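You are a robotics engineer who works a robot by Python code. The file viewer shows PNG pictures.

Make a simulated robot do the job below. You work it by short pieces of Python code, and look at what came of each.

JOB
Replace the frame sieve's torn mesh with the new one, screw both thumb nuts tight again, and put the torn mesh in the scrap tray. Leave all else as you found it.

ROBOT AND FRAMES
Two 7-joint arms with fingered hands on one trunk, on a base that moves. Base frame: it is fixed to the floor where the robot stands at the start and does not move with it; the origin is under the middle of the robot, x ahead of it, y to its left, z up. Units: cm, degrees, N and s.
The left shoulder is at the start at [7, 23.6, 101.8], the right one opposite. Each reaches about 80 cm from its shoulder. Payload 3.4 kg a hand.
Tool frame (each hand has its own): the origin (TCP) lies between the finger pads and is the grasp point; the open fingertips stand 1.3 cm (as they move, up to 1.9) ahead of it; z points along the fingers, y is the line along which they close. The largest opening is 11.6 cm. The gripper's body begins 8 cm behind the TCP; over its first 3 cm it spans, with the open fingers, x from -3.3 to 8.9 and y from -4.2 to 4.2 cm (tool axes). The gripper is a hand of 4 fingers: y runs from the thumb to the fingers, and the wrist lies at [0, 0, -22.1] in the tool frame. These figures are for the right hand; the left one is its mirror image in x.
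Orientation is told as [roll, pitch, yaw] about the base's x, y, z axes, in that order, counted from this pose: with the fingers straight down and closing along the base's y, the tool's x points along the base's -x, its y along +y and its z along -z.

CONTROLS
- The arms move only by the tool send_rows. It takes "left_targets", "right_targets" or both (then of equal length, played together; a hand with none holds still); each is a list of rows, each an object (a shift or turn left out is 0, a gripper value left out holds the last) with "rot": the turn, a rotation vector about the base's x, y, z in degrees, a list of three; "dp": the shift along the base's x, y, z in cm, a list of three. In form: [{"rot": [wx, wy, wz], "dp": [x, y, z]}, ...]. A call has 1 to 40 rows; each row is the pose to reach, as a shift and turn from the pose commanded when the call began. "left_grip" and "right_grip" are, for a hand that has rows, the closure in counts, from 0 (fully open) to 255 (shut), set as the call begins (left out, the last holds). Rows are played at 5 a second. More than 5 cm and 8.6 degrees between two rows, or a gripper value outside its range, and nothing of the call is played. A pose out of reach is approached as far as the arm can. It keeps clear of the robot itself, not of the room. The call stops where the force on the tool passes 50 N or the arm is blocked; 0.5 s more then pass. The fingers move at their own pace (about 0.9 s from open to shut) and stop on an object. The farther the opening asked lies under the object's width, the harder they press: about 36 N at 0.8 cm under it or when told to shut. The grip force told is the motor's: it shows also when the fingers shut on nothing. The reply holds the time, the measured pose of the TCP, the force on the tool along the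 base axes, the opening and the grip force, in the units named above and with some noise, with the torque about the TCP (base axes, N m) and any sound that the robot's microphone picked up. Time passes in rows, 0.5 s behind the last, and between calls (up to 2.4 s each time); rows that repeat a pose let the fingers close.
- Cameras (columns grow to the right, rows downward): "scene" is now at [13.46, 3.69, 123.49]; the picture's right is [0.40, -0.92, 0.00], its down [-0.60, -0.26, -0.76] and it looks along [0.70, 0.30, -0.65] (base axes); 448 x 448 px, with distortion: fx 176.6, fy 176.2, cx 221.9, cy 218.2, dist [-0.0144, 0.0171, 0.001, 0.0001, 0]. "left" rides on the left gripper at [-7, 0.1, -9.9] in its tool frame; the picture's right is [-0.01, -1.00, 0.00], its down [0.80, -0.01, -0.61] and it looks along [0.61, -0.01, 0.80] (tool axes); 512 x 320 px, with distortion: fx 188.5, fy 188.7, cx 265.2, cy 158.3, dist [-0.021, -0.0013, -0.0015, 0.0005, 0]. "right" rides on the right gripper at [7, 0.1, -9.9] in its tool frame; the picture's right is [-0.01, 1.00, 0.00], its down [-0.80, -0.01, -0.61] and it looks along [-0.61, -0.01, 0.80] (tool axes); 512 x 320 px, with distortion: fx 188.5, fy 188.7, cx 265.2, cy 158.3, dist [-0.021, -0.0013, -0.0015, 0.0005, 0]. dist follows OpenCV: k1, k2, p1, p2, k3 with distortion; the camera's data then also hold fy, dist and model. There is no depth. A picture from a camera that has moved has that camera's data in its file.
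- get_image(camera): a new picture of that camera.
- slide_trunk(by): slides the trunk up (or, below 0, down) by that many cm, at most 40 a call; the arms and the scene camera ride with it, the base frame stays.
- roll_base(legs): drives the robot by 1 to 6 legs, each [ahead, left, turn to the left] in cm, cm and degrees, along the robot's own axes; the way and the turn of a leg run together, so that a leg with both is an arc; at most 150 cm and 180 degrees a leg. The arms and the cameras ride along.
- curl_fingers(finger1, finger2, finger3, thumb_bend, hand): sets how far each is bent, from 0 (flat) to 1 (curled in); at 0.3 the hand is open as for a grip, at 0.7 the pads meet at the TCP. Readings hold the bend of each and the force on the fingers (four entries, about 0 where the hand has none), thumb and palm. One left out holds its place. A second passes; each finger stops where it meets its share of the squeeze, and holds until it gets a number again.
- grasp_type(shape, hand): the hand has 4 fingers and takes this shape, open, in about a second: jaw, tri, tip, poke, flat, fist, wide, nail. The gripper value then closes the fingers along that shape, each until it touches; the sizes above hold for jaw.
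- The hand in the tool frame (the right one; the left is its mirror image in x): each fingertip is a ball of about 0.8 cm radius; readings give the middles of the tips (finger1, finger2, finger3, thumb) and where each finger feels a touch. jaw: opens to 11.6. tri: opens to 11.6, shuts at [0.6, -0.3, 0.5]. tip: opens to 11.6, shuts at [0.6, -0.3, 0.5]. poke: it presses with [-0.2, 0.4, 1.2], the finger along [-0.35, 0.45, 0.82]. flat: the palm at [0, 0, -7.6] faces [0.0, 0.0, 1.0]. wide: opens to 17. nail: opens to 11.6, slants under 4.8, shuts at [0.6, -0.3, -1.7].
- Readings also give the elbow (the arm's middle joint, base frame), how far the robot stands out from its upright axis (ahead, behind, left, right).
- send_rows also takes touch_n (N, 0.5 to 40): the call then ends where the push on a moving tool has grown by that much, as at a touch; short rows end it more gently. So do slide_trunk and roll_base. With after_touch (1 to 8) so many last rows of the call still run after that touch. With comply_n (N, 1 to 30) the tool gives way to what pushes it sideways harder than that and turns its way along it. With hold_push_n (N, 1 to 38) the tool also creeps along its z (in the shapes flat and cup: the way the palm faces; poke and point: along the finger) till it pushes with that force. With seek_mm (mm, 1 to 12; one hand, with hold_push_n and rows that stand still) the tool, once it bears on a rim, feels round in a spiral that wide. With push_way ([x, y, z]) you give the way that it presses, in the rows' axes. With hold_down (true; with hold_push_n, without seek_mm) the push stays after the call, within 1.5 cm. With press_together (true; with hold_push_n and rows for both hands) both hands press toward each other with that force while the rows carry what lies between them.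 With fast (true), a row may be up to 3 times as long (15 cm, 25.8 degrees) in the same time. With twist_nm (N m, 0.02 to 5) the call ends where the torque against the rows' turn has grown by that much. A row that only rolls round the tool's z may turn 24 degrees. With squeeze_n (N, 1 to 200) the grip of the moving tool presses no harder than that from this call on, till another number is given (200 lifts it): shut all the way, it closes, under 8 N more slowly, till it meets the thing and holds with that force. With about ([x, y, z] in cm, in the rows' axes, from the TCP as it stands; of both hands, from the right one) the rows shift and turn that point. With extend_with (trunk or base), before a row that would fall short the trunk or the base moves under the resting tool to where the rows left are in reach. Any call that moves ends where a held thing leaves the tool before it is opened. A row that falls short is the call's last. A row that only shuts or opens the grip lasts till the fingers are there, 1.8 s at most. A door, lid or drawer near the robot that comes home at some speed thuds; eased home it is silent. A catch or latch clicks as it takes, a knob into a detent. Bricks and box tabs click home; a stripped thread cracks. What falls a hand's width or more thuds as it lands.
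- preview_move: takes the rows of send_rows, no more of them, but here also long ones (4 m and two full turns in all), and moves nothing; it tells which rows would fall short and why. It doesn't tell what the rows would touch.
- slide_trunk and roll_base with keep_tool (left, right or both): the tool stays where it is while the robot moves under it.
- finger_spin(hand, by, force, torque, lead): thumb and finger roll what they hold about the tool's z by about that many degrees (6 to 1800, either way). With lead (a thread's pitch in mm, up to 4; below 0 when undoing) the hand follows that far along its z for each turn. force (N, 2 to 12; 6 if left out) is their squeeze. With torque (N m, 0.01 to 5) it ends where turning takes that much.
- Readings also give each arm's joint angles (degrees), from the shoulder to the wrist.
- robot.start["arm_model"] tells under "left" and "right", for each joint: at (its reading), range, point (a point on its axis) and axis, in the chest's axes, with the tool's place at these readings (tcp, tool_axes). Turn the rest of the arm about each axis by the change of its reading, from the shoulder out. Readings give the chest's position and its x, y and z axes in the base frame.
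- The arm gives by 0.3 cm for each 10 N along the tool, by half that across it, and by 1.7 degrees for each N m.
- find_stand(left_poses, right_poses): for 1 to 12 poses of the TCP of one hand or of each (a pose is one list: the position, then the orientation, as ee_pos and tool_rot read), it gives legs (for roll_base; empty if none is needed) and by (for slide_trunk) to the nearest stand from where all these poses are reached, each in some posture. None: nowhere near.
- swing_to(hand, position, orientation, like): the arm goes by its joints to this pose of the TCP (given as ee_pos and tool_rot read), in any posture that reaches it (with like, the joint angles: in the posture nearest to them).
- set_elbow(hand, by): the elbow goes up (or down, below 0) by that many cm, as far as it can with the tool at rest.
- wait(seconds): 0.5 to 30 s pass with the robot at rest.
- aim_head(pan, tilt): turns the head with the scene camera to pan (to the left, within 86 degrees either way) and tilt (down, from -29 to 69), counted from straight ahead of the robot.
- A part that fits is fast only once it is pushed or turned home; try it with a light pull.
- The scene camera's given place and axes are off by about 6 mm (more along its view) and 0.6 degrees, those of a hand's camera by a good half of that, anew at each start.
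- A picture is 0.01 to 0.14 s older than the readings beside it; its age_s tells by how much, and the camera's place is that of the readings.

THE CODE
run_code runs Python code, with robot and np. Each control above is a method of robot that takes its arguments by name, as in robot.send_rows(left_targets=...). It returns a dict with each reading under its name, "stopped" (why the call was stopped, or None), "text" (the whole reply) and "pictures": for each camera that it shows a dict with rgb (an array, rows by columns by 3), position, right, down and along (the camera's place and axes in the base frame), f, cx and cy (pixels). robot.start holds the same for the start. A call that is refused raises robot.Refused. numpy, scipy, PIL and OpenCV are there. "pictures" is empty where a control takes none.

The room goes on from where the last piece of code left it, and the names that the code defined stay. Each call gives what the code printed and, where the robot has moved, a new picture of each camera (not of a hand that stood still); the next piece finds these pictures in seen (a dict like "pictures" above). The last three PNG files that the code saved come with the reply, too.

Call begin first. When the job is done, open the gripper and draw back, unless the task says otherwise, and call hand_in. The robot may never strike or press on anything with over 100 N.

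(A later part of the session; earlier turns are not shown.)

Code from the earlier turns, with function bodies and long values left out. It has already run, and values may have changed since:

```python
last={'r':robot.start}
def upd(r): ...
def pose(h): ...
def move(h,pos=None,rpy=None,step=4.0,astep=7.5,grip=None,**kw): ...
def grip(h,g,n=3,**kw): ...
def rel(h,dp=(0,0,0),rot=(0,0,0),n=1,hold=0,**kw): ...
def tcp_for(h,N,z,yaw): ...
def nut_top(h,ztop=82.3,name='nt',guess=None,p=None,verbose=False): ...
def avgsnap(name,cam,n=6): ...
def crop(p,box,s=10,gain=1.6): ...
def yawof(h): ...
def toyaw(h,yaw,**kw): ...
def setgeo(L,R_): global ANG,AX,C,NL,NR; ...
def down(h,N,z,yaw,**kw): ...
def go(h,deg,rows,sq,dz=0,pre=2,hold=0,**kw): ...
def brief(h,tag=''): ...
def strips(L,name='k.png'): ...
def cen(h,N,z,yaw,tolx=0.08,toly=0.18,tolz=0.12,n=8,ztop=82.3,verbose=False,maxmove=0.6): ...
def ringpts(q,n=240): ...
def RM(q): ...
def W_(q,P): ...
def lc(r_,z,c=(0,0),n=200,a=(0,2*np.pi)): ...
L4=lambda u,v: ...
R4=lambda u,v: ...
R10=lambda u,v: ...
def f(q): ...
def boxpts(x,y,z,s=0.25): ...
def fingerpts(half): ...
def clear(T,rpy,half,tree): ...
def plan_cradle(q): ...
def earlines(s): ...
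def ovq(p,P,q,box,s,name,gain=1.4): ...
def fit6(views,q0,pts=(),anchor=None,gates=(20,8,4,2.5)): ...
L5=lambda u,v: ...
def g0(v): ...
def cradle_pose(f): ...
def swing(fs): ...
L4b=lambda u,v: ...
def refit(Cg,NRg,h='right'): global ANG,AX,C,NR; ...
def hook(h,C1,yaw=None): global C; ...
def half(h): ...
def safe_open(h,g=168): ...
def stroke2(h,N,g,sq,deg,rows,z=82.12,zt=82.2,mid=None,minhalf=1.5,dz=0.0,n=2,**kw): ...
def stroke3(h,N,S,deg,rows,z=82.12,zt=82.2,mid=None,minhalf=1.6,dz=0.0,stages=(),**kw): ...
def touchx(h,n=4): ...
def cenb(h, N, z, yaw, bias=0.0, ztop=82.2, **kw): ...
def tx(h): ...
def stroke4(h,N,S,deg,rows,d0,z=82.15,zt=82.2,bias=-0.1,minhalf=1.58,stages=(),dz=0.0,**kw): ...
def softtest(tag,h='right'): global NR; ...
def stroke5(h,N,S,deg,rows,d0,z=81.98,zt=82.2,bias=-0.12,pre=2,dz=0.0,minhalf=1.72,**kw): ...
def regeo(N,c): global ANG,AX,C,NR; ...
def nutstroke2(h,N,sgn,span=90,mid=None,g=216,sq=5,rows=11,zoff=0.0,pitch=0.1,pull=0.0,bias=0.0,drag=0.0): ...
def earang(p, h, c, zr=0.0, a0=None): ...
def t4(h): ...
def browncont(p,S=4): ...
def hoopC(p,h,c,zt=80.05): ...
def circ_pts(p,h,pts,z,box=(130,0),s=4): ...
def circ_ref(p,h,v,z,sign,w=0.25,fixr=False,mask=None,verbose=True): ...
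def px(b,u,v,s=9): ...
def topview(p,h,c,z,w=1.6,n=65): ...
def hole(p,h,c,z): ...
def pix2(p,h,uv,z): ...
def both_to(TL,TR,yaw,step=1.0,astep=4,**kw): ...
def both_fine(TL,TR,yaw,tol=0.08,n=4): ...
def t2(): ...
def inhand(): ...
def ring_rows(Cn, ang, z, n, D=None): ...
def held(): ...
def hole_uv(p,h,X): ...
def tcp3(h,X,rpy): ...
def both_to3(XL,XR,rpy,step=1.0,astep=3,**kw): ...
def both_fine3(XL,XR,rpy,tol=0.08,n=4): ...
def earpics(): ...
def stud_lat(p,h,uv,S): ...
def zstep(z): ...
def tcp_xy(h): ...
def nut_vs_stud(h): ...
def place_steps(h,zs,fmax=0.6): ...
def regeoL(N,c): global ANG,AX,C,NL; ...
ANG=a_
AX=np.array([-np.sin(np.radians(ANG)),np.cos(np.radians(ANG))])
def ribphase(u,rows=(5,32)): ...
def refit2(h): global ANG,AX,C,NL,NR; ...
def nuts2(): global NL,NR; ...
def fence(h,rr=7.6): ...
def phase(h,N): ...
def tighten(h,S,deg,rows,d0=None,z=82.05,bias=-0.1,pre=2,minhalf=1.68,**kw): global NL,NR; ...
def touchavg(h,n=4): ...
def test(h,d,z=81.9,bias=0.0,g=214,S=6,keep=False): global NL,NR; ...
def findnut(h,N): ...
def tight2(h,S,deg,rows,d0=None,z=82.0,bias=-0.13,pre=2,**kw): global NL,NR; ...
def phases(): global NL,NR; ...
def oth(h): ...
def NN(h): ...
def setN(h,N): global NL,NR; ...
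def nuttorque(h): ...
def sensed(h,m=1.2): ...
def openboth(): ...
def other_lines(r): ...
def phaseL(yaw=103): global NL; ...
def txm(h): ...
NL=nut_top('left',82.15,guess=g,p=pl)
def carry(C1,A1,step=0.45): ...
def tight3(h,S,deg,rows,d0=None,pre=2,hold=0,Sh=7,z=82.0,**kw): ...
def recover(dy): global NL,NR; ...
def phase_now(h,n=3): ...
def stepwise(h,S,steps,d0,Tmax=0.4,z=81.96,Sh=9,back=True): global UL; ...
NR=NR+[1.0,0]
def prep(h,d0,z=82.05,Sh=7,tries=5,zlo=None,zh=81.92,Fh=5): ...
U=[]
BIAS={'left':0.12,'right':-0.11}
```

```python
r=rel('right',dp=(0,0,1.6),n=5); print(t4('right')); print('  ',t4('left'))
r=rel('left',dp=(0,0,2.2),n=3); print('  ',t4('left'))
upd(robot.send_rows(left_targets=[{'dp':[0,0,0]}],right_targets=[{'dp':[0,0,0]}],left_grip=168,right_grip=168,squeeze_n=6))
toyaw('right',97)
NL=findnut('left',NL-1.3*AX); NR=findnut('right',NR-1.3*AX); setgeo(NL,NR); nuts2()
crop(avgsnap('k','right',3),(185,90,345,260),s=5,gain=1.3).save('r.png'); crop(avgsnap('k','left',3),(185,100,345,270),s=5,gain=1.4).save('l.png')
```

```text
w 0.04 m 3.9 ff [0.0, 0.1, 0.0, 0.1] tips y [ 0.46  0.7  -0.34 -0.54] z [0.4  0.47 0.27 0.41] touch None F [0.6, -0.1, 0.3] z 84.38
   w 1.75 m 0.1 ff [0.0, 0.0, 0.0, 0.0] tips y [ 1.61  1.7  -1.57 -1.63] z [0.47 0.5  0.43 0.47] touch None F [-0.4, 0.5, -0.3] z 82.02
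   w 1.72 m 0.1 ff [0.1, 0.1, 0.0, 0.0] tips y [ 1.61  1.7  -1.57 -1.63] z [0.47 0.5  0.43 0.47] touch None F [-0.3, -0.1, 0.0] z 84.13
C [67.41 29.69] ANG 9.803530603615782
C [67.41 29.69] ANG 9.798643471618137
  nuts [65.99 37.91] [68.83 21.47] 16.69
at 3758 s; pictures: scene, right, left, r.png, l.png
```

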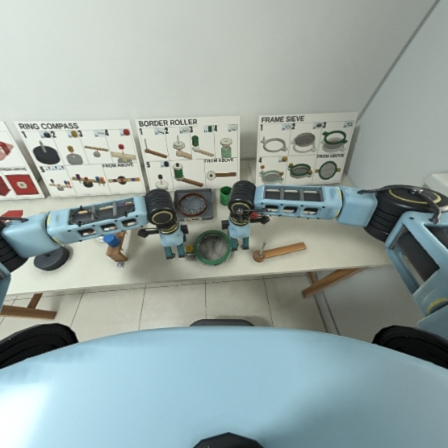

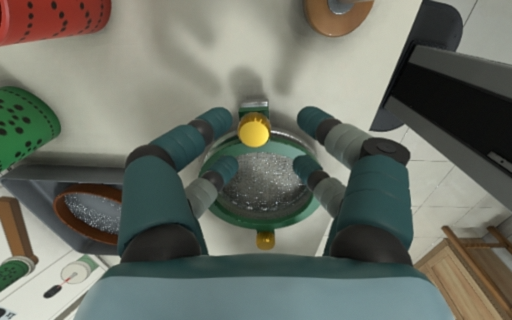

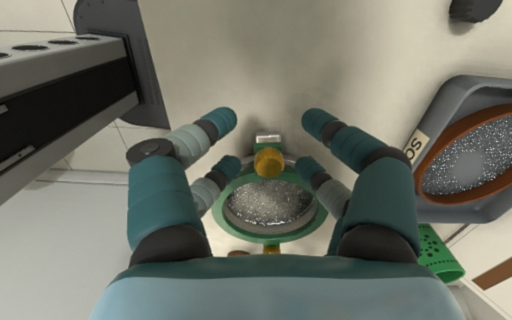

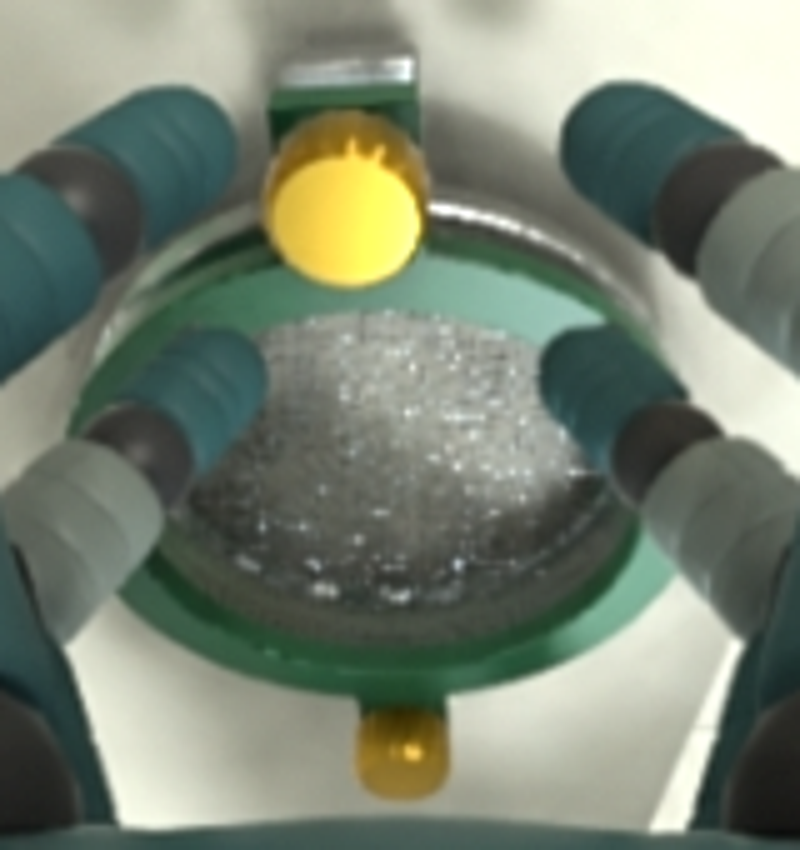

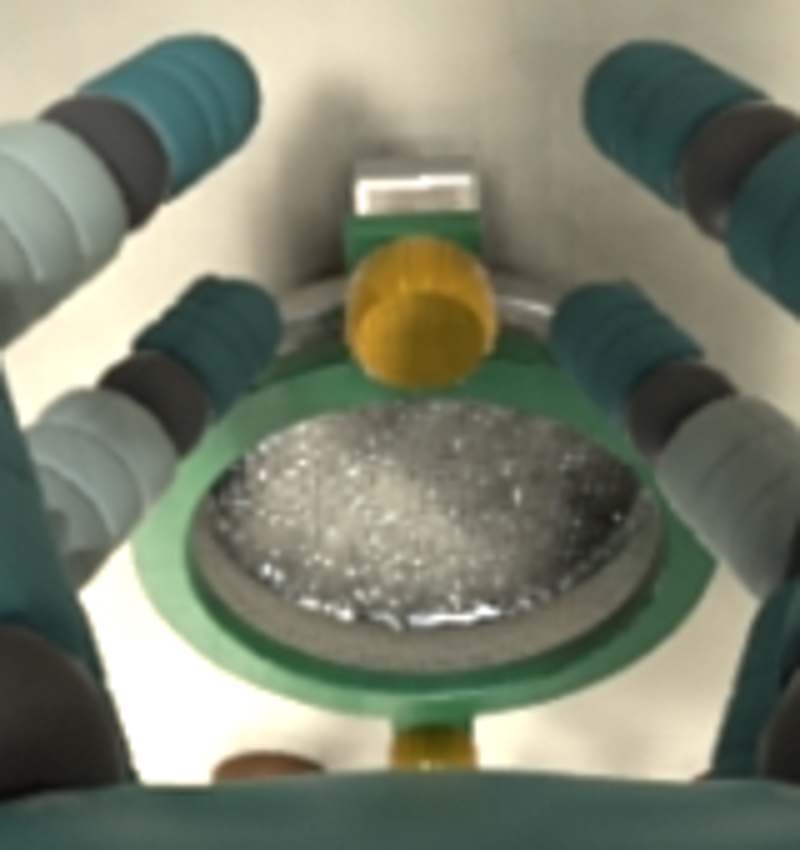

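```python
y=90+ANG
move('right',tcp_for('right',NR,84,y),[0,0,y],step=1.5); move('left',tcp_for('left',NL,84,y),[0,0,y],step=1.5); nuts2(); y=90+ANG
for k in ('right','left'): down(k,NN(k),82.35,y)
phases(); phases(); strips([u*0.8 for u in U[0::2]],'k.png'); strips(U[1::2],'k2.png')
```

```text
C [67.44 29.69] ANG 10.29021622849495
  nuts [65.96 37.81] [68.91 21.57] 16.5
C [67.46 29.58] ANG 9.993747874327289
  nuts [66.03 37.7 ] [68.89 21.46] 16.49
  PH R (9.1, 3.52) L (12.2, 1.45)
C [67.45 29.6 ] ANG 9.538985806518335
  nuts [66.08 37.76] [68.83 21.43] 16.56
  PH R (9.4, 3.2) L (12.4, 1.32)
at 3767 s; pictures: scene, right, left, k.png, k2.png
```

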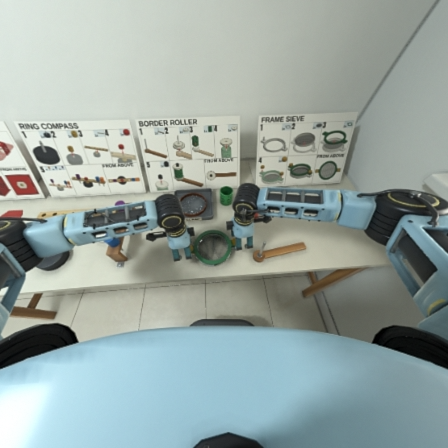

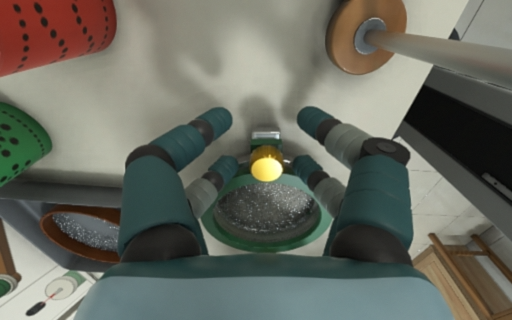

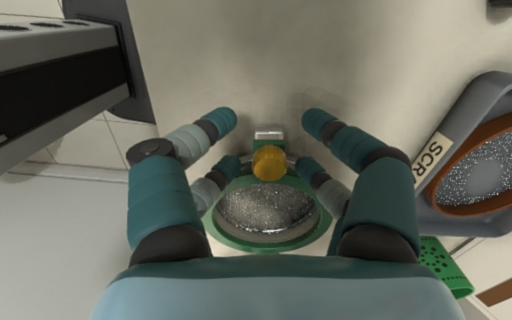

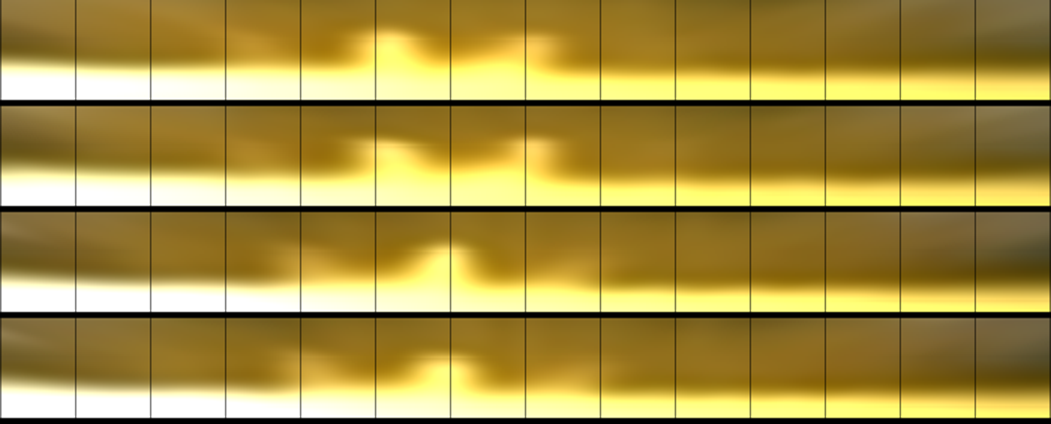

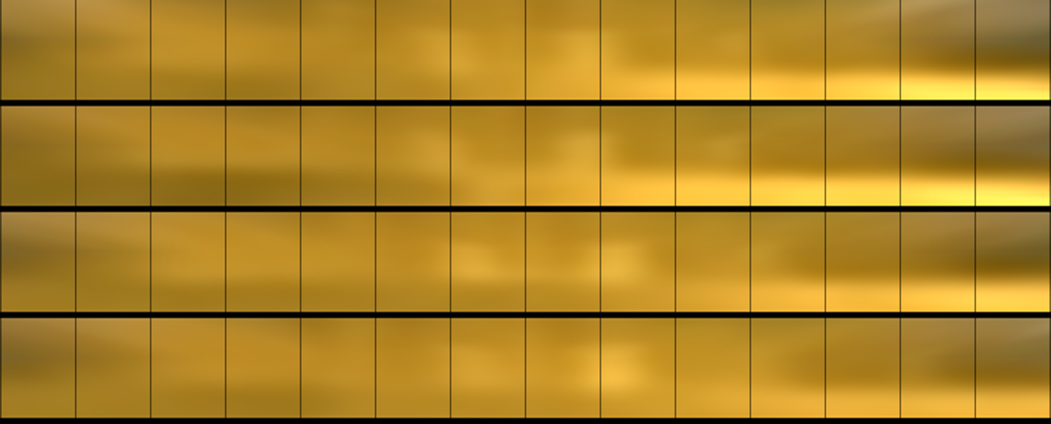

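```python
BIAS={'left':0.12,'right':-0.13}
if prep('left',0,z=82.0,zlo=81.8,Fh=3): carry((66.8,31.3),8)
U=[]; phases()
tight3('right',22,20,3,d0=10,twist_nm=0.4,Sh=11,pre=1,z=82.0)
strips([u*0.8 for u in U[0::2]])
```

```text
turner w 1.82 motor 0.1 ff [0.1, 0.0, 1.6, 1.6] half 1.89 tz [0.49 0.52] other 1.64 Ft [ 0.6 -0.1 -1. ] Tz -0.01 z 82.00 yaw 99.3 
 holder w 1.89 motor 6.2 ff [0.1, 0.2, 5.8, 6.3] half 1.90 tz [0.42 0.5 ] other 1.04 Ft [ 0.1 -0.7  0.2] Tz -0.02 z 81.89 yaw 99.7 
      [[-0.06, -0.68, 0.02], [-0.06, 0.53, 0.0]] [[0.13, -0.58, 0.0], [0.04, 0.59, 0.02]] 81.96
L w 1.78 motor 0.0 ff [0.0, 0.0, 7.1, 7.5] half 1.86 tz [0.52 0.49] other 1.73 Ft [ 2.1 -0.4 -0.8] Tz 0.03 z 81.93 yaw 98.0 
R w 1.89 motor 7.0 ff [0.1, 0.0, 6.5, 6.3] half 1.90 tz [0.42 0.5 ] other 1.04 Ft [-1.7 -0.1 -0.1] Tz -0.03 z 81.98 yaw 98.3 
[[-0.11, -0.57, 0.0], [-0.1, 0.63, -0.02]] [[0.08, -0.62, 0.01], [0.01, 0.52, 0.11]]
C [66.83 31.32] ANG 7.675622181019971
C [66.83 31.32] ANG 7.6593234757296775
  nuts [65.76 39.28] [67.9  23.36] 16.06
C [66.71 31.3 ] ANG 8.048604711348712
  nuts [65.56 39.39] [67.85 23.21] 16.34
  PH R (9.1, 4.32) L (10.7, 1.06)
 turner w 1.91 motor 0.0 ff [0.0, 0.0, 5.1, 5.1] half 1.89 tz [0.38 0.38] other 1.01 Ft [ 0.6 -0.3  1.9] Tz 0.0 z 81.98 yaw 108.0 
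 holder w 1.59 motor 0.1 ff [0.0, 0.1, 2.2, 2.6] half 1.87 tz [0.52 0.48] other 1.12 Ft [-1.1 -0.1 -1.5] Tz -0.02 z 82.12 yaw 97.8 
 turner w 1.68 motor 0.1 ff [0.0, 0.0, 5.4, 4.6] half 1.90 tz [0.55 0.56] other 1.71 Ft [ 0.5  1.5 -0.4] Tz 0.02 z 82.01 yaw 108.0 
 holder w 1.53 motor 0.1 ff [0.0, 0.0, 2.8, 3.5] half 1.90 tz [0.52 0.59] other 1.58 Ft [ 0.  -0.3 -3.1] Tz 0.02 z 82.17 yaw 97.9 
      [[-0.01, -0.57, -0.09], [0.08, 0.52, -0.09]] [[-0.01, -0.71, 0.01], [-0.11, 0.6, 0.04]] 82.01
C [66.79 31.36] ANG 8.39614789139665
C [66.8  31.33] ANG 8.489244346289452
  nuts [65.59 39.45] [68.01 23.22] 16.42
 turner w 2.0 motor 6.2 ff [0.0, 0.1, 5.7, 5.1] half 1.82 tz [0.45 0.43] other 1.17 Ft [ 0.1  1.6 -0.3] Tz 0.05 z 81.97 yaw 108.0 
 holder w 1.9 motor 11.3 ff [0.1, 0.0, 9.2, 9.7] half 1.79 tz [0.44 0.44] other 0.69 Ft [ 0.3 -1.4  1.6] Tz 0.01 z 81.86 yaw 98.0 
      [[0.01, -0.56, 0.06], [0.12, 0.55, -0.07]] [[0.01, -0.59, -0.07], [-0.1, 0.46, -0.01]] 81.97
 turned w 1.85 motor 21.6 ff [0.0, 0.0, 21.7, 18.3] half 1.69 tz [0.46 0.3 ] other 0.55 Ft [5.2 0.4 1.2] Tz 0.21 z 82.04 yaw 88.3 
 holder w 1.62 motor 0.0 ff [0.1, 0.0, 12.6, 13.3] half 1.81 tz [0.61 0.45] other 1.61 Ft [-5.  -0.7  0. ] Tz -0.01 z 81.95 yaw 98.0 
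      [[-0.05, -0.39, -0.11], [-0.07, 0.47, 0.13]] [[-0.04, -0.55, -0.18], [-0.14, 0.5, -0.07]] by -19.8 TORQUE (np.float64(0.202), np.float64(0.114)) []
C [66.82 31.63] ANG 8.256204189137732
C [66.82 31.63] ANG 8.265187645467146
  nuts [65.64 39.73] [68.   23.53] 16.37
C [66.83 31.43] ANG 8.146289026800394
  nuts [65.65 39.62] [68.   23.25] 16.54
  PH R (8.8, 3.84) L (10.9, 1.11)
at 3806 s; pictures: scene, right, left, k.png
```

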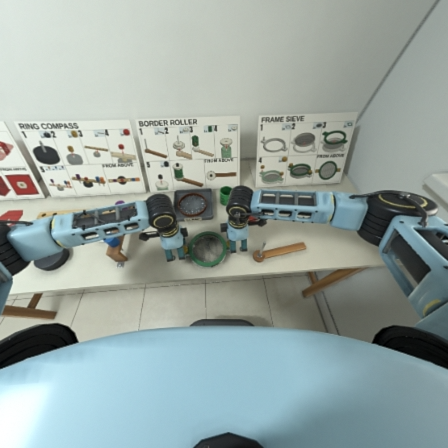

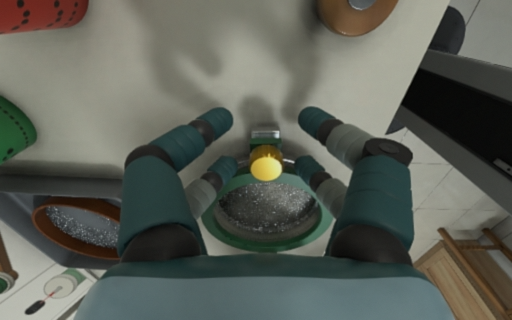

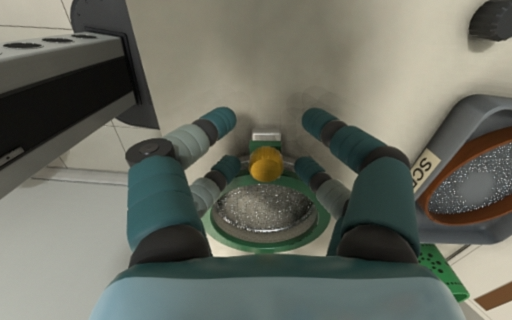

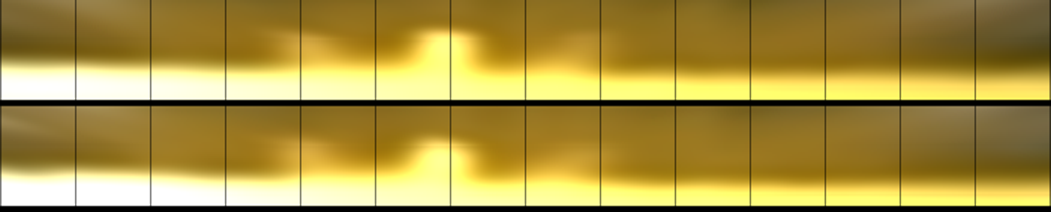

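```python
BIAS={'left':0.14,'right':-0.10}
tight3('right',27,22,3,d0=11,twist_nm=0.4,Sh=12,pre=1,z=82.04)
strips([u*0.8 for u in U[0::2]])
```

```text
turner w 2.19 motor 6.6 ff [0.1, 0.0, 3.9, 4.4] half 1.84 tz [0.44 0.34] other 1.25 Ft [-0.4  0.5  0.8] Tz 0.0 z 82.10 yaw 108.8 
 holder w 1.63 motor 0.1 ff [0.1, 0.0, 2.3, 2.6] half 1.90 tz [0.63 0.64] other 1.60 Ft [ 0.7 -0.5 -2.2] Tz 0.01 z 81.96 yaw 98.4 
 turner w 2.18 motor 5.9 ff [0.0, 0.0, 4.0, 4.0] half 1.84 tz [0.44 0.34] other 1.25 Ft [-0.3  0.3 -0.3] Tz -0.02 z 82.10 yaw 108.8 
 holder w 1.62 motor 0.2 ff [0.0, 0.0, 3.3, 4.0] half 1.94 tz [0.5  0.64] other 1.60 Ft [-0.3 -0.3 -2.2] Tz 0.0 z 81.94 yaw 98.4 
      [[0.05, -0.54, 0.02], [0.17, 0.62, 0.09]] [[0.09, -0.67, 0.04], [0.0, 0.64, -0.06]] 82.1
C [66.67 31.58] ANG 6.750001260963309
C [66.67 31.59] ANG 6.71563611725914
  nuts [65.74 39.53] [67.61 23.64] 16.0
 turner w 1.86 motor 0.0 ff [0.1, 0.0, 5.1, 5.1] half 1.76 tz [0.5  0.46] other 1.07 Ft [-1.1  0.4  1.2] Tz 0.0 z 82.09 yaw 107.8 
 holder w 1.61 motor 0.1 ff [0.0, 0.0, 2.2, 2.6] half 1.84 tz [0.62 0.63] other 1.57 Ft [-0.7 -0.4 -1.4] Tz 0.0 z 82.01 yaw 97.2 
 turner w 1.76 motor 0.0 ff [0.1, 0.0, 4.3, 5.4] half 1.79 tz [0.54 0.52] other 1.64 Ft [-1.2 -1.3 -0. ] Tz -0.06 z 82.00 yaw 107.8 
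 holder w 1.55 motor 0.0 ff [0.1, 0.0, 3.9, 4.1] half 1.84 tz [0.62 0.63] other 1.58 Ft [ 1.2 -1.2 -1.9] Tz 0.02 z 82.02 yaw 97.2 
      [[0.15, -0.57, -0.05], [0.11, 0.49, -0.03]] [[-0.03, -0.5, -0.03], [-0.04, 0.69, -0.05]] 82.0
C [66.87 31.25] ANG 7.120710276764904
C [66.86 31.26] ANG 7.050238438167568
  nuts [65.85 39.37] [67.86 23.16] 16.33
 turner w 1.93 motor 6.0 ff [0.1, 0.0, 4.7, 5.1] half 1.90 tz [0.36 0.39] other 1.05 Ft [ 0.6 -0.6  0.9] Tz 0.0 z 82.14 yaw 108.4 
 holder w 1.77 motor 0.1 ff [0.0, 0.0, 2.2, 1.7] half 1.90 tz [0.52 0.54] other 1.43 Ft [-0.2  0.7 -1. ] Tz 0.03 z 81.88 yaw 97.2 
 turner w 1.79 motor 0.1 ff [0.0, 0.0, 5.0, 4.5] half 1.84 tz [0.55 0.5 ] other 1.66 Ft [-0.3  0.4  0.1] Tz 0.03 z 82.19 yaw 108.4 
 holder w 1.58 motor 0.1 ff [0.0, 0.0, 4.2, 2.7] half 1.92 tz [0.58 0.61] other 1.53 Ft [ 0.6  0.7 -2.9] Tz -0.05 z 81.88 yaw 97.1 
      [[-0.04, -0.6, -0.03], [0.03, 0.43, -0.04]] [[-0.01, -0.7, 0.04], [-0.06, 0.64, -0.01]] 82.19
C [66.68 31.49] ANG 5.916336688559622
C [66.68 31.49] ANG 5.905238313555475
  nuts [65.86 39.44] [67.5  23.55] 15.97
 turner w 1.72 motor 0.1 ff [0.1, 0.1, 1.8, 1.8] half 1.88 tz [0.51 0.51] other 1.63 Ft [ 0.3 -1.3 -0.3] Tz 0.03 z 82.20 yaw 107.2 
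 holder w 1.99 motor 12.3 ff [0.0, 0.0, 9.7, 9.2] half 1.76 tz [0.41 0.38] other 0.73 Ft [0.7 1.2 0.5] Tz -0.03 z 81.88 yaw 96.0 
      [[-0.05, -0.61, -0.01], [0.01, 0.5, 0.05]] [[-0.01, -0.47, -0.09], [0.01, 0.4, 0.03]] 82.17
C [66.87 31.22] ANG 6.892719458471903
C [66.88 31.21] ANG 6.918332983713238
  nuts [65.88 39.38] [67.87 23.04] 16.46
 turner w 1.69 motor 0.1 ff [0.0, 0.0, 1.7, 1.7] half 1.90 tz [0.46 0.46] other 1.38 Ft [ 0.2  0.2 -0.6] Tz 0.02 z 82.14 yaw 108.2 
 holder w 1.8 motor 0.1 ff [0.0, 0.1, 5.6, 5.2] half 1.84 tz [0.54 0.36] other 0.80 Ft [ 0.4 -0.9 -0.7] Tz -0.02 z 81.95 yaw 97.2 
      [[-0.16, -0.6, 0.04], [0.12, 0.6, 0.09]] [[0.03, -0.55, -0.11], [-0.2, 0.56, 0.08]] 82.15
C [66.85 31.06] ANG 6.779258410767598
C [66.77 31.22] ANG 6.330292887514629
  nuts [65.87 39.36] [67.67 23.09] 16.38
NO STROKE
C [66.79 31.38] ANG 6.7454196810589
  nuts [65.82 39.58] [67.76 23.19] 16.5
  PH R (9.0, 3.84) L (10.6, 1.07)
at 3859 s; pictures: scene, right, k.png
```

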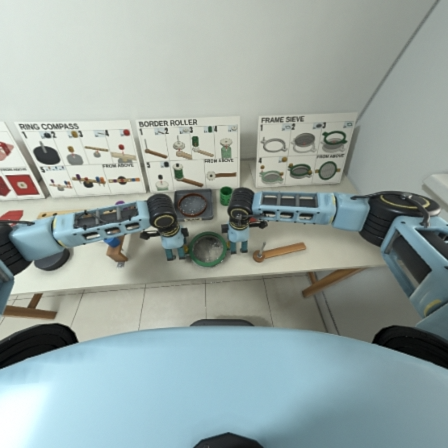

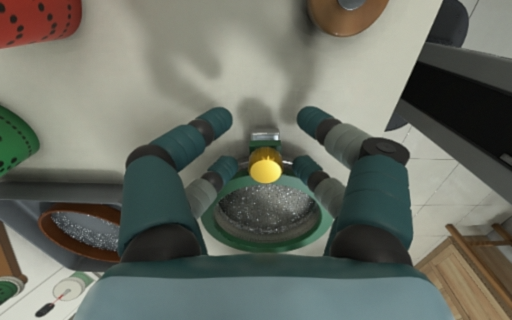

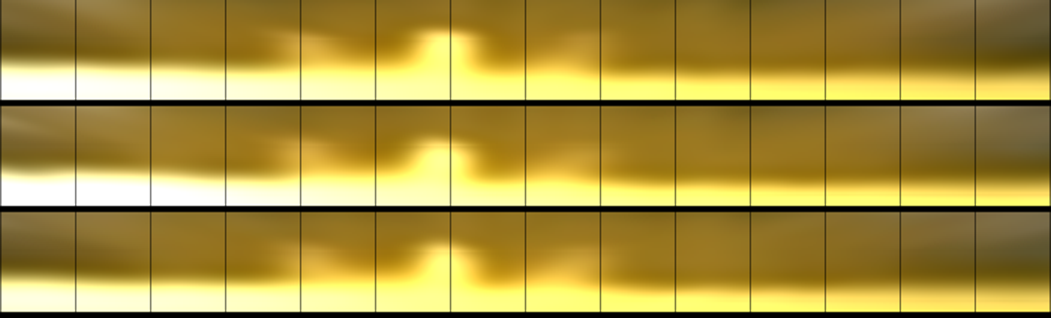

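```python
def prep(h,d0,z=82.05,Sh=7,tries=5,zlo=None,zh=81.9,Fh=5,zhi=82.13):
    o=oth(h); zlo=81.97 if zlo is None else zlo
    for k in range(tries):
        y=90+ANG; toyaw(o,y); toyaw(h,y+d0)
        setN(o,cenb(o,NN(o),zh,y,BIAS[o],82.15,tolx=0.07,n=6)); setN(h,cenb(h,NN(h),z,y+d0,BIAS[h],82.15,tolx=0.06,n=7))
        grip(h,216,n=1,squeeze_n=6); brief(h,' turner')
        if sensed(h,0.8):
            grip(o,219,n=1,squeeze_n=7); brief(o,' holder')
            if sensed(o,0.8) and sensed(h,0.8):
                grip(o,240,n=1,squeeze_n=Sh); brief(h,' turner'); brief(o,' holder')
                print('     ',tx(h),tx(o),pose(h)[0][2])
                if sensed(h,1.5) and sensed(o,Fh) and abs(txm(h))<0.12 and abs(txm(o))<0.18 and zlo<pose(h)[0][2]<zhi and 81.75<pose(o)[0][2]<82.1: return True
        openboth()
        for q in (h,o): setN(q,findnut(q,NN(q)))
        setgeo(NL,NR); nuts2()
    return False
BIAS={'left':0.14,'right':-0.12}
tight3('right',27,22,3,d0=11,twist_nm=0.4,Sh=11,pre=1,z=82.01)
strips([u*0.8 for u in U[0::2]])
```

```text
turner w 1.88 motor 0.1 ff [0.0, 0.0, 2.7, 3.1] half 1.88 tz [0.53 0.47] other 1.30 Ft [-0.   0.4 -0.2] Tz 0.0 z 81.98 yaw 108.2 
 holder w 2.03 motor 7.1 ff [0.0, 0.1, 5.7, 5.6] half 1.90 tz [0.48 0.31] other 1.06 Ft [-0.2  0.6  0.7] Tz 0.01 z 81.92 yaw 96.5 
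 turner w 1.71 motor 0.1 ff [0.1, 0.1, 14.0, 14.1] half 1.74 tz [0.5  0.52] other 1.61 Ft [-0.6 -0.4 -0.2] Tz 0.02 z 81.99 yaw 108.2 
 holder w 1.83 motor 11.7 ff [0.0, 0.0, 9.6, 9.2] half 1.79 tz [0.48 0.43] other 0.70 Ft [0.  0.7 0.3] Tz 0.0 z 81.92 yaw 96.5 
      [[0.14, -0.45, -0.05], [0.03, 0.37, 0.04]] [[-0.06, -0.68, -0.1], [-0.14, 0.48, 0.02]] 81.99
 turned w 0.42 motor 26.9 ff [0.1, 0.1, 0.1, 0.0] half 0.28 tz [-0.08 -0.06] other 0.34 Ft [-0.6 -1.3  0.5] Tz 0.01 z 82.15 yaw 86.0 
 holder w 1.56 motor 10.6 ff [2.3, 0.0, 2.6, 3.1] half 0.66 tz [ 0.   -0.05] other 0.70 Ft [-0.3  0.3 -0.3] Tz -0.01 z 82.03 yaw 96.5 
      None [[-0.23, -0.46, 0.0], [-0.31, 0.46, 0.08]] by -22.2 TORQUE (np.float64(0.034), np.float64(-0.034)) []
Traceback (most recent call last):
  File "code350", line 18, in <module>
    tight3('right',27,22,3,d0=11,twist_nm=0.4,Sh=11,pre=1,z=82.01)
    ~~~~~~^^^^^^^^^^^^^^^^^^^^^^^^^^^^^^^^^^^^^^^^^^^^^^^^^^^^^^^^
  File "code325", line 6, in tight3
    openboth()
    ~~~~~~~~^^
  File "code315", line 15, in openboth
    if half(h)<1.15: raise RuntimeError('tips off the nut '+h)
                     ^^^^^^^^^^^^^^^^^^^^^^^^^^^^^^^^^^^^^^^^^
RuntimeError: tips off the nut left
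at 3878 s; pictures: scene, right, left
```

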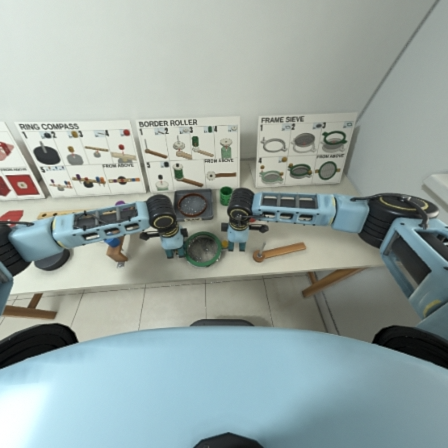

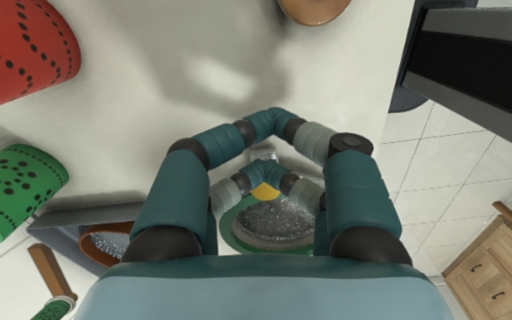

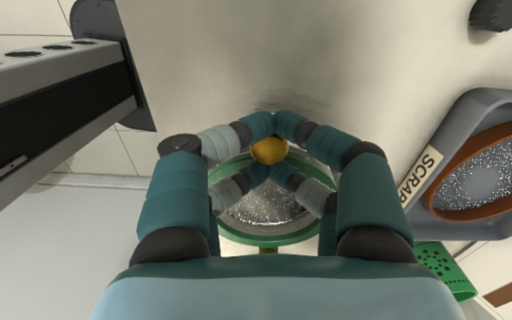

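```python
print(t4('left')); print(t4('right'))
rel('right',dp=(0,0,2.2),n=4); grip('right',168,n=2,squeeze_n=6); toyaw('right',90+ANG); print(t4('left'))
NR=findnut('right',NR+2.0*AX); a=nut_top('left',82.15,guess=pose('left')[0][:2]); print(NR,a,pose('left')[0])
NL=pose('left')[0][:2]; setgeo(NL,NR); NR=findnut('right',NR); y=90+ANG
move('right',tcp_for('right',NR,84,y),[0,0,y],step=1.5); NR=findnut('right',NR); down('right',NR,82.35,y); NR=cen('right',NR,82.2,y,ztop=82.15,maxmove=0.9)
print(phase('right',NR),phase('right',NR)); print(t4('left'))
```

```text
w 1.56 m 10.6 ff [2.3, 2.6, 3.1, 0.0] tips y [ 0.45  0.63 -0.69 -0.93] z [-0.07  0.   -0.05  0.11] touch [[0.6, -0.3, 0.0], [-0.2, -0.5, 0.0], [-0.3, 0.5, 0.1], None] F [-0.3, 0.3, 0.3] z 82.03
w 0.42 m 26.9 ff [0.1, 0.1, 0.0, 0.1] tips y [ 0.6   0.18 -0.37  0.04] z [ 0.41 -0.08 -0.06  0.02] touch None F [1.3, 0.5, -0.5] z 82.15
w 0.74 m 0.0 ff [0.0, 0.4, 0.2, 0.0] tips y [ 1.09  1.2  -1.07 -1.18] z [0.41 0.38 0.38 0.47] touch [None, [-0.2, 0.1, 1.0], None, None] F [-1.0, 0.3, 1.8] z 82.08
[68.05 25.2 ] [65.5 41.3] [65.56 41.69 82.08]
C [66.8  33.45] ANG 8.584533212190417
(8.4, 3.79) (8.7, 3.8)
w 0.74 m 0.1 ff [0.0, 0.5, 0.2, 0.0] tips y [ 1.09  1.2  -1.07 -1.18] z [0.41 0.38 0.38 0.47] touch [None, [-0.2, 0.1, 1.0], None, None] F [-0.2, 0.6, 3.6] z 82.08
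at 3884 s; pictures: scene, right, left
```

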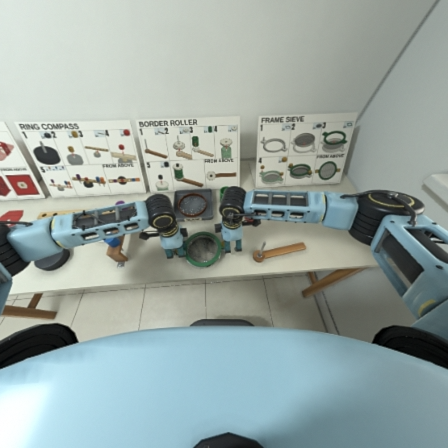

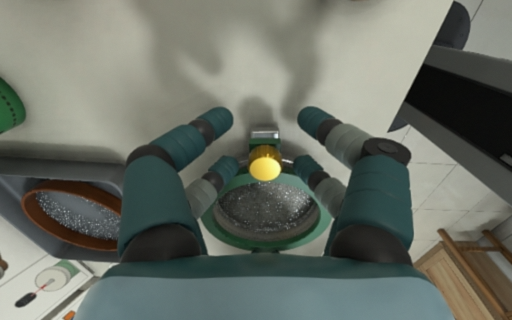

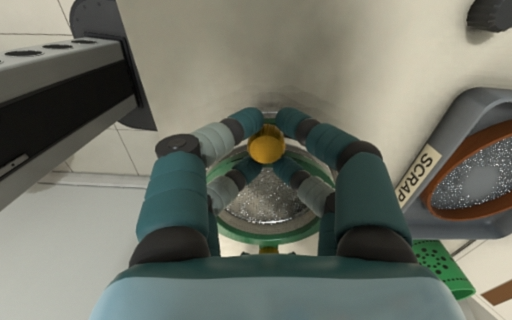

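```python
rel('left',dp=(0,0,0.12),n=1); grip('left',255,n=2,squeeze_n=10); print(t4('left'))
def cagestroke(h,S,deg,rows,z=82.05,zlo=82.0,zhi=82.14,pre=1,**kw):
    o=oth(h); y=90+ANG+deg/2; toyaw(h,y)
    for k in range(5):
        setN(h,cenb(h,NN(h),z,y,BIAS[h],82.15,tolx=0.06,n=7))
        grip(h,216,n=1,squeeze_n=6); brief(h,' turner'); print('     ',tx(h),'|',t4(o))
        if sensed(h,1.2) and abs(txm(h))<0.11 and zlo<pose(h)[0][2]<zhi and max(last['r'][o+'_finger forces'])>0.8: break
        grip(h,168,n=1,squeeze_n=6); setN(h,findnut(h,NN(h)))
    else: print('NO STROKE'); return
    y0=yawof(h); r=go(h,-deg,rows,S,pre=pre,**kw); brief(h,' turned'); print('     ',tx(h),'by',round(yawof(h)-y0,1),'TORQUE',nuttorque(h),other_lines(r),'|',t4(o))
    if half(h)<1.15: raise RuntimeError('tips off the nut')
    grip(h,168,n=1,squeeze_n=6); N=findnut(h,NN(h)); toyaw(h,90+ANG); setN(h,cen(h,N,82.2,90+ANG,ztop=82.15,maxmove=0.9)); print('phase',phase(h,NN(h)),NN(h),pose(o)[0])
BIAS['right']=-0.08
cagestroke('right',28,12,2)
```

```text
w 0.01 m 4.4 ff [0.0, 0.0, 0.0, 0.0] tips y [ 0.42  0.36 -0.36 -0.36] z [0.35 0.33 0.31 0.37] touch None F [0.19, 0.21, 1.99] z 82.05
 turner w 1.83 motor 0.1 ff [0.0, 0.1, 3.3, 2.8] half 1.89 tz [0.55 0.38] other 1.15 Ft [ 0.3  1.2 -0.6] Tz 0.01 z 82.00 yaw 104.5 
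      [[-0.12, -0.65, -0.09], [0.02, 0.65, -0.05]] | w 0.01 m 9.8 ff [0.0, 0.0, 0.0, 0.0] tips y [ 0.41  0.36 -0.35 -0.36] z [0.4  0.33 0.41 0.37] touch None F [0.49, -0.71, 0.35] z 82.11
 turner w 1.78 motor 0.1 ff [0.0, 0.0, 2.2, 2.2] half 1.90 tz [0.47 0.48] other 1.69 Ft [ 0.9 -0.4 -0.7] Tz -0.01 z 82.01 yaw 104.7 
      [[-0.09, -0.68, 0.07], [-0.03, 0.55, -0.02]] | w 0.01 m 10.0 ff [0.1, 0.0, 0.0, 0.0] tips y [ 0.41  0.36 -0.35 -0.36] z [0.4  0.33 0.41 0.37] touch None F [0.52, 0.04, 0.23] z 82.11
 turner w 1.77 motor 0.1 ff [0.0, 0.0, 2.5, 1.5] half 1.95 tz [0.62 0.54] other 1.66 Ft [ 0.4  0.5 -1.7] Tz 0.04 z 82.14 yaw 104.7 
      [[-0.07, -0.59, -0.06], [0.04, 0.67, -0.01]] | w 0.01 m 10.1 ff [0.0, 0.0, 0.1, 0.1] tips y [ 0.41  0.36 -0.35 -0.36] z [0.4  0.33 0.41 0.37] touch None F [0.52, -0.03, 0.26] z 82.11
 turner w 1.85 motor 0.1 ff [0.0, 0.0, 1.9, 1.6] half 1.91 tz [0.42 0.5 ] other 1.64 Ft [ 1.2  0.3 -0.3] Tz 0.01 z 82.11 yaw 104.6 
      [[-0.08, -0.67, 0.1], [-0.06, 0.54, -0.04]] | w 0.01 m 10.3 ff [0.1, 0.0, 0.1, 0.1] tips y [ 0.41  0.36 -0.35 -0.36] z [0.4  0.33 0.41 0.37] touch None F [0.15, -0.23, 0.19] z 82.11
 turner w 2.15 motor 6.1 ff [0.1, 0.0, 4.7, 4.4] half 1.89 tz [0.42 0.37] other 1.23 Ft [0.5 0.  1.5] Tz 0.0 z 82.05 yaw 104.6 
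      [[-0.09, -0.56, -0.06], [-0.17, 0.62, 0.06]] | w 0.01 m 9.7 ff [0.1, 0.0, 0.1, 0.0] tips y [ 0.41  0.36 -0.35 -0.36] z [0.4  0.33 0.41 0.37] touch None F [0.44, -0.18, 0.25] z 82.11
NO STROKE
at 3909 s; pictures: scene, right, left
```

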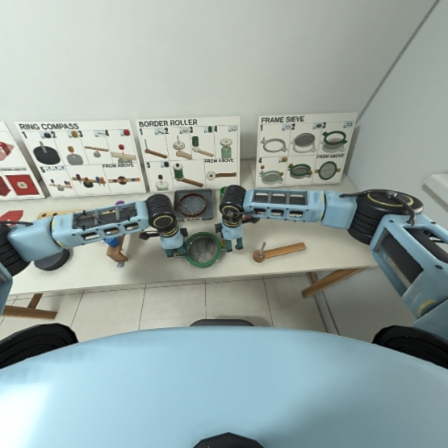

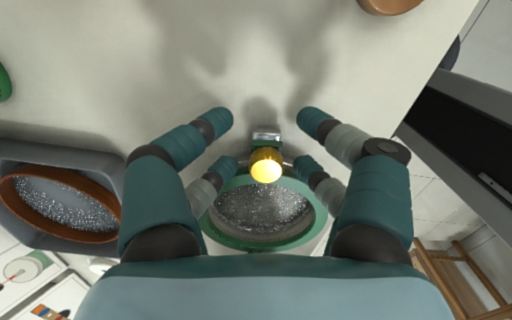

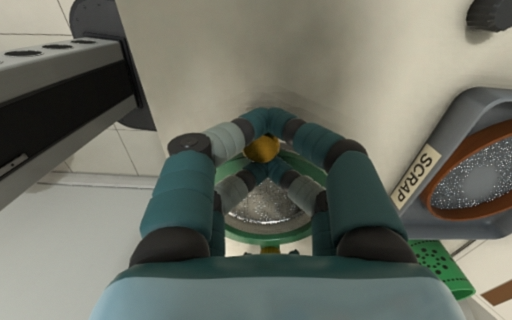

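```python
rel('left',dp=(0,0,0.3),n=1); grip('left',168,n=2,squeeze_n=6); rel('left',dp=(0,0,1.5),n=2)
NL=findnut('left',pose('left')[0][:2]); NR=findnut('right',NR); setgeo(NL,NR); y=90+ANG
move('left',tcp_for('left',NL,84,y),[0,0,y],step=1.5); nuts2(); down('left',NL,82.35,90+ANG)
U=[]; phases()
BIAS={'left':0.14,'right':-0.08}
tight3('right',28,12,2,d0=6,twist_nm=0.4,Sh=11,pre=1,z=82.04)
strips([u*0.8 for u in U[0::2]])
```

```text
C [66.81 33.32] ANG 10.149533587885179
C [66.86 33.22] ANG 10.247863714541479
  nuts [65.39 41.3 ] [68.32 25.14] 16.42
C [66.85 33.41] ANG 10.508256377274165
  nuts [65.37 41.38] [68.33 25.43] 16.23
  PH R (8.8, 4.1) L (13.4, 0.77)
 turner w 1.93 motor 0.1 ff [0.0, 0.0, 5.1, 4.7] half 1.90 tz [0.45 0.42] other 1.10 Ft [-0.   0.4  0.5] Tz 0.04 z 82.01 yaw 106.7 
 holder w 1.99 motor 7.0 ff [0.0, 0.1, 5.5, 5.9] half 1.89 tz [0.32 0.52] other 1.03 Ft [-1.  -0.6 -0.2] Tz 0.0 z 81.86 yaw 100.4 
 turner w 1.84 motor 0.1 ff [0.0, 0.0, 12.2, 11.8] half 1.82 tz [0.5  0.46] other 1.68 Ft [ 1.1  0.  -0.4] Tz 0.05 z 82.03 yaw 106.8 
 holder w 1.79 motor 10.7 ff [0.1, 0.1, 9.3, 9.3] half 1.75 tz [0.38 0.43] other 0.65 Ft [-0.6 -0.2  1.3] Tz -0.02 z 81.85 yaw 100.4 
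      [[-0.02, -0.44, 0.02], [0.12, 0.53, 0.04]] [[-0.04, -0.57, 0.08], [-0.02, 0.44, -0.05]] 82.03
 turned w 0.7 motor 27.7 ff [0.0, 0.1, 25.2, 25.7] half 1.71 tz [0.51 0.47] other 0.57 Ft [-3.   0.6  2. ] Tz 0.21 z 81.95 yaw 94.9 
 holder w 1.78 motor 11.0 ff [0.0, 0.0, 9.0, 10.1] half 1.81 tz [0.38 0.44] other 0.65 Ft [ 3.  -1.   1.6] Tz 0.0 z 81.89 yaw 100.6 
      [[0.12, -0.42, -0.02], [0.2, 0.51, -0.04]] [[0.03, -0.52, 0.02], [-0.08, 0.61, 0.01]] by -11.9 TORQUE (np.float64(0.198), np.float64(0.158)) []
C [66.69 33.23] ANG 10.222792938758467
C [66.69 33.23] ANG 10.2399159794593
  nuts [65.24 41.26] [68.15 25.2 ] 16.33
C [66.74 33.27] ANG 10.416503014037643
  nuts [65.27 41.26] [68.21 25.28] 16.25
  PH R (8.2, 3.49) L (14.0, 1.01)
at 3942 s; pictures: scene, right, left, k.png
```

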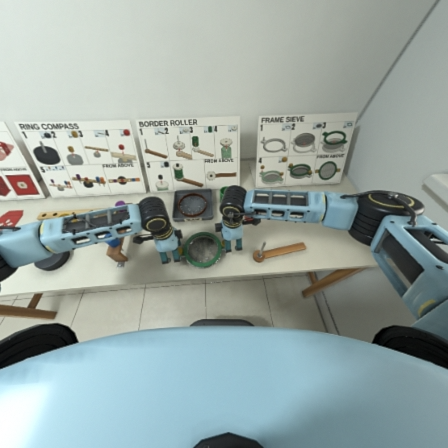

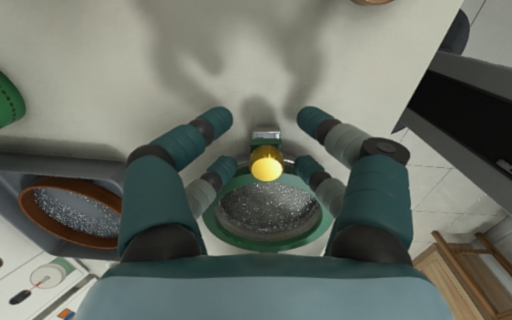

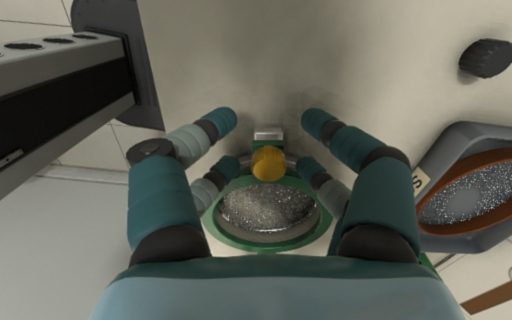

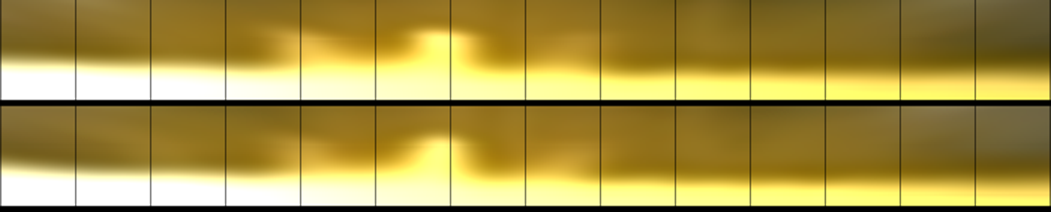

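```python
BIAS={'left':0.14,'right':-0.11}
tight3('right',28,16,2,d0=8,twist_nm=0.4,Sh=11,pre=1,z=82.05)
strips([u*0.8 for u in U[0::2]])
```

```text
turner w 1.91 motor 0.2 ff [0.0, 0.0, 4.9, 4.6] half 1.83 tz [0.42 0.39] other 1.20 Ft [0.5 0.9 0.9] Tz 0.05 z 82.08 yaw 108.2 
 holder w 1.93 motor 0.0 ff [0.1, 0.1, 2.4, 1.9] half 1.86 tz [0.51 0.52] other 1.56 Ft [ 0.3  0.1 -1.3] Tz 0.01 z 81.91 yaw 100.6 
 turner w 1.9 motor 0.0 ff [0.0, 0.0, 0.0, 0.0] half 1.88 tz [0.43 0.59] other 1.67 Ft [ 0.1  0.1 -2.5] Tz 0.06 z 82.06 yaw 108.3 
 holder w 1.02 motor 11.0 ff [0.0, 0.0, 0.0, 0.1] half 1.44 tz [0.48 0.49] other 0.50 Ft [-1.3  1.  -6.2] Tz 0.01 z 81.95 yaw 100.5 
      None None 82.06
C [66.77 33.1 ] ANG 10.153026360495643
C [66.75 33.12] ANG 10.066492873982606
  nuts [65.31 41.25] [68.19 24.98] 16.52
 turner w 1.76 motor 0.0 ff [0.0, 0.0, 1.8, 2.3] half 1.88 tz [0.54 0.54] other 1.59 Ft [ 0.1 -0.8 -1.4] Tz -0.01 z 82.13 yaw 107.7 
 holder w 1.89 motor 7.0 ff [0.0, 0.0, 5.1, 5.7] half 1.86 tz [0.39 0.43] other 1.04 Ft [-0.  -0.  -0.4] Tz 0.03 z 81.78 yaw 100.1 
 turner w 1.75 motor 0.1 ff [0.0, 0.1, 12.3, 12.4] half 1.84 tz [0.49 0.52] other 1.60 Ft [ 1.2 -0.  -1.2] Tz 0.02 z 82.09 yaw 107.8 
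 holder w 1.83 motor 11.3 ff [0.0, 0.0, 7.9, 8.3] half 1.81 tz [0.39 0.42] other 0.77 Ft [-0.6 -0.   1.5] Tz 0.01 z 81.78 yaw 100.1 
      [[-0.07, -0.63, 0.06], [0.17, 0.48, -0.03]] [[0.01, -0.59, 0.06], [-0.08, 0.53, 0.08]] 82.09
 turned w 0.65 motor 27.8 ff [0.0, 0.1, 27.1, 24.3] half 1.71 tz [0.4  0.35] other 0.51 Ft [3.8 0.1 0.7] Tz 0.21 z 82.03 yaw 92.3 
 holder w 1.83 motor 10.6 ff [0.0, 0.0, 8.0, 9.0] half 1.81 tz [0.39 0.42] other 0.77 Ft [-3.4 -1.6  0.8] Tz 0.03 z 81.80 yaw 100.2 
      [[-0.16, -0.48, 0.05], [-0.03, 0.56, 0.01]] [[0.01, -0.6, -0.06], [-0.05, 0.52, 0.02]] by -15.5 TORQUE (np.float64(0.209), np.float64(0.243)) []
C [66.62 33.58] ANG 10.120936164116422
C [66.62 33.58] ANG 10.118012178027886
  nuts [65.19 41.57] [68.04 25.58] 16.24
C [66.68 33.44] ANG 9.814953543029239
  nuts [65.26 41.65] [68.1  25.23] 16.66
  PH R (8.5, 3.54) L (15.9, 0.58)
at 3972 s; pictures: scene, right, k.png
```

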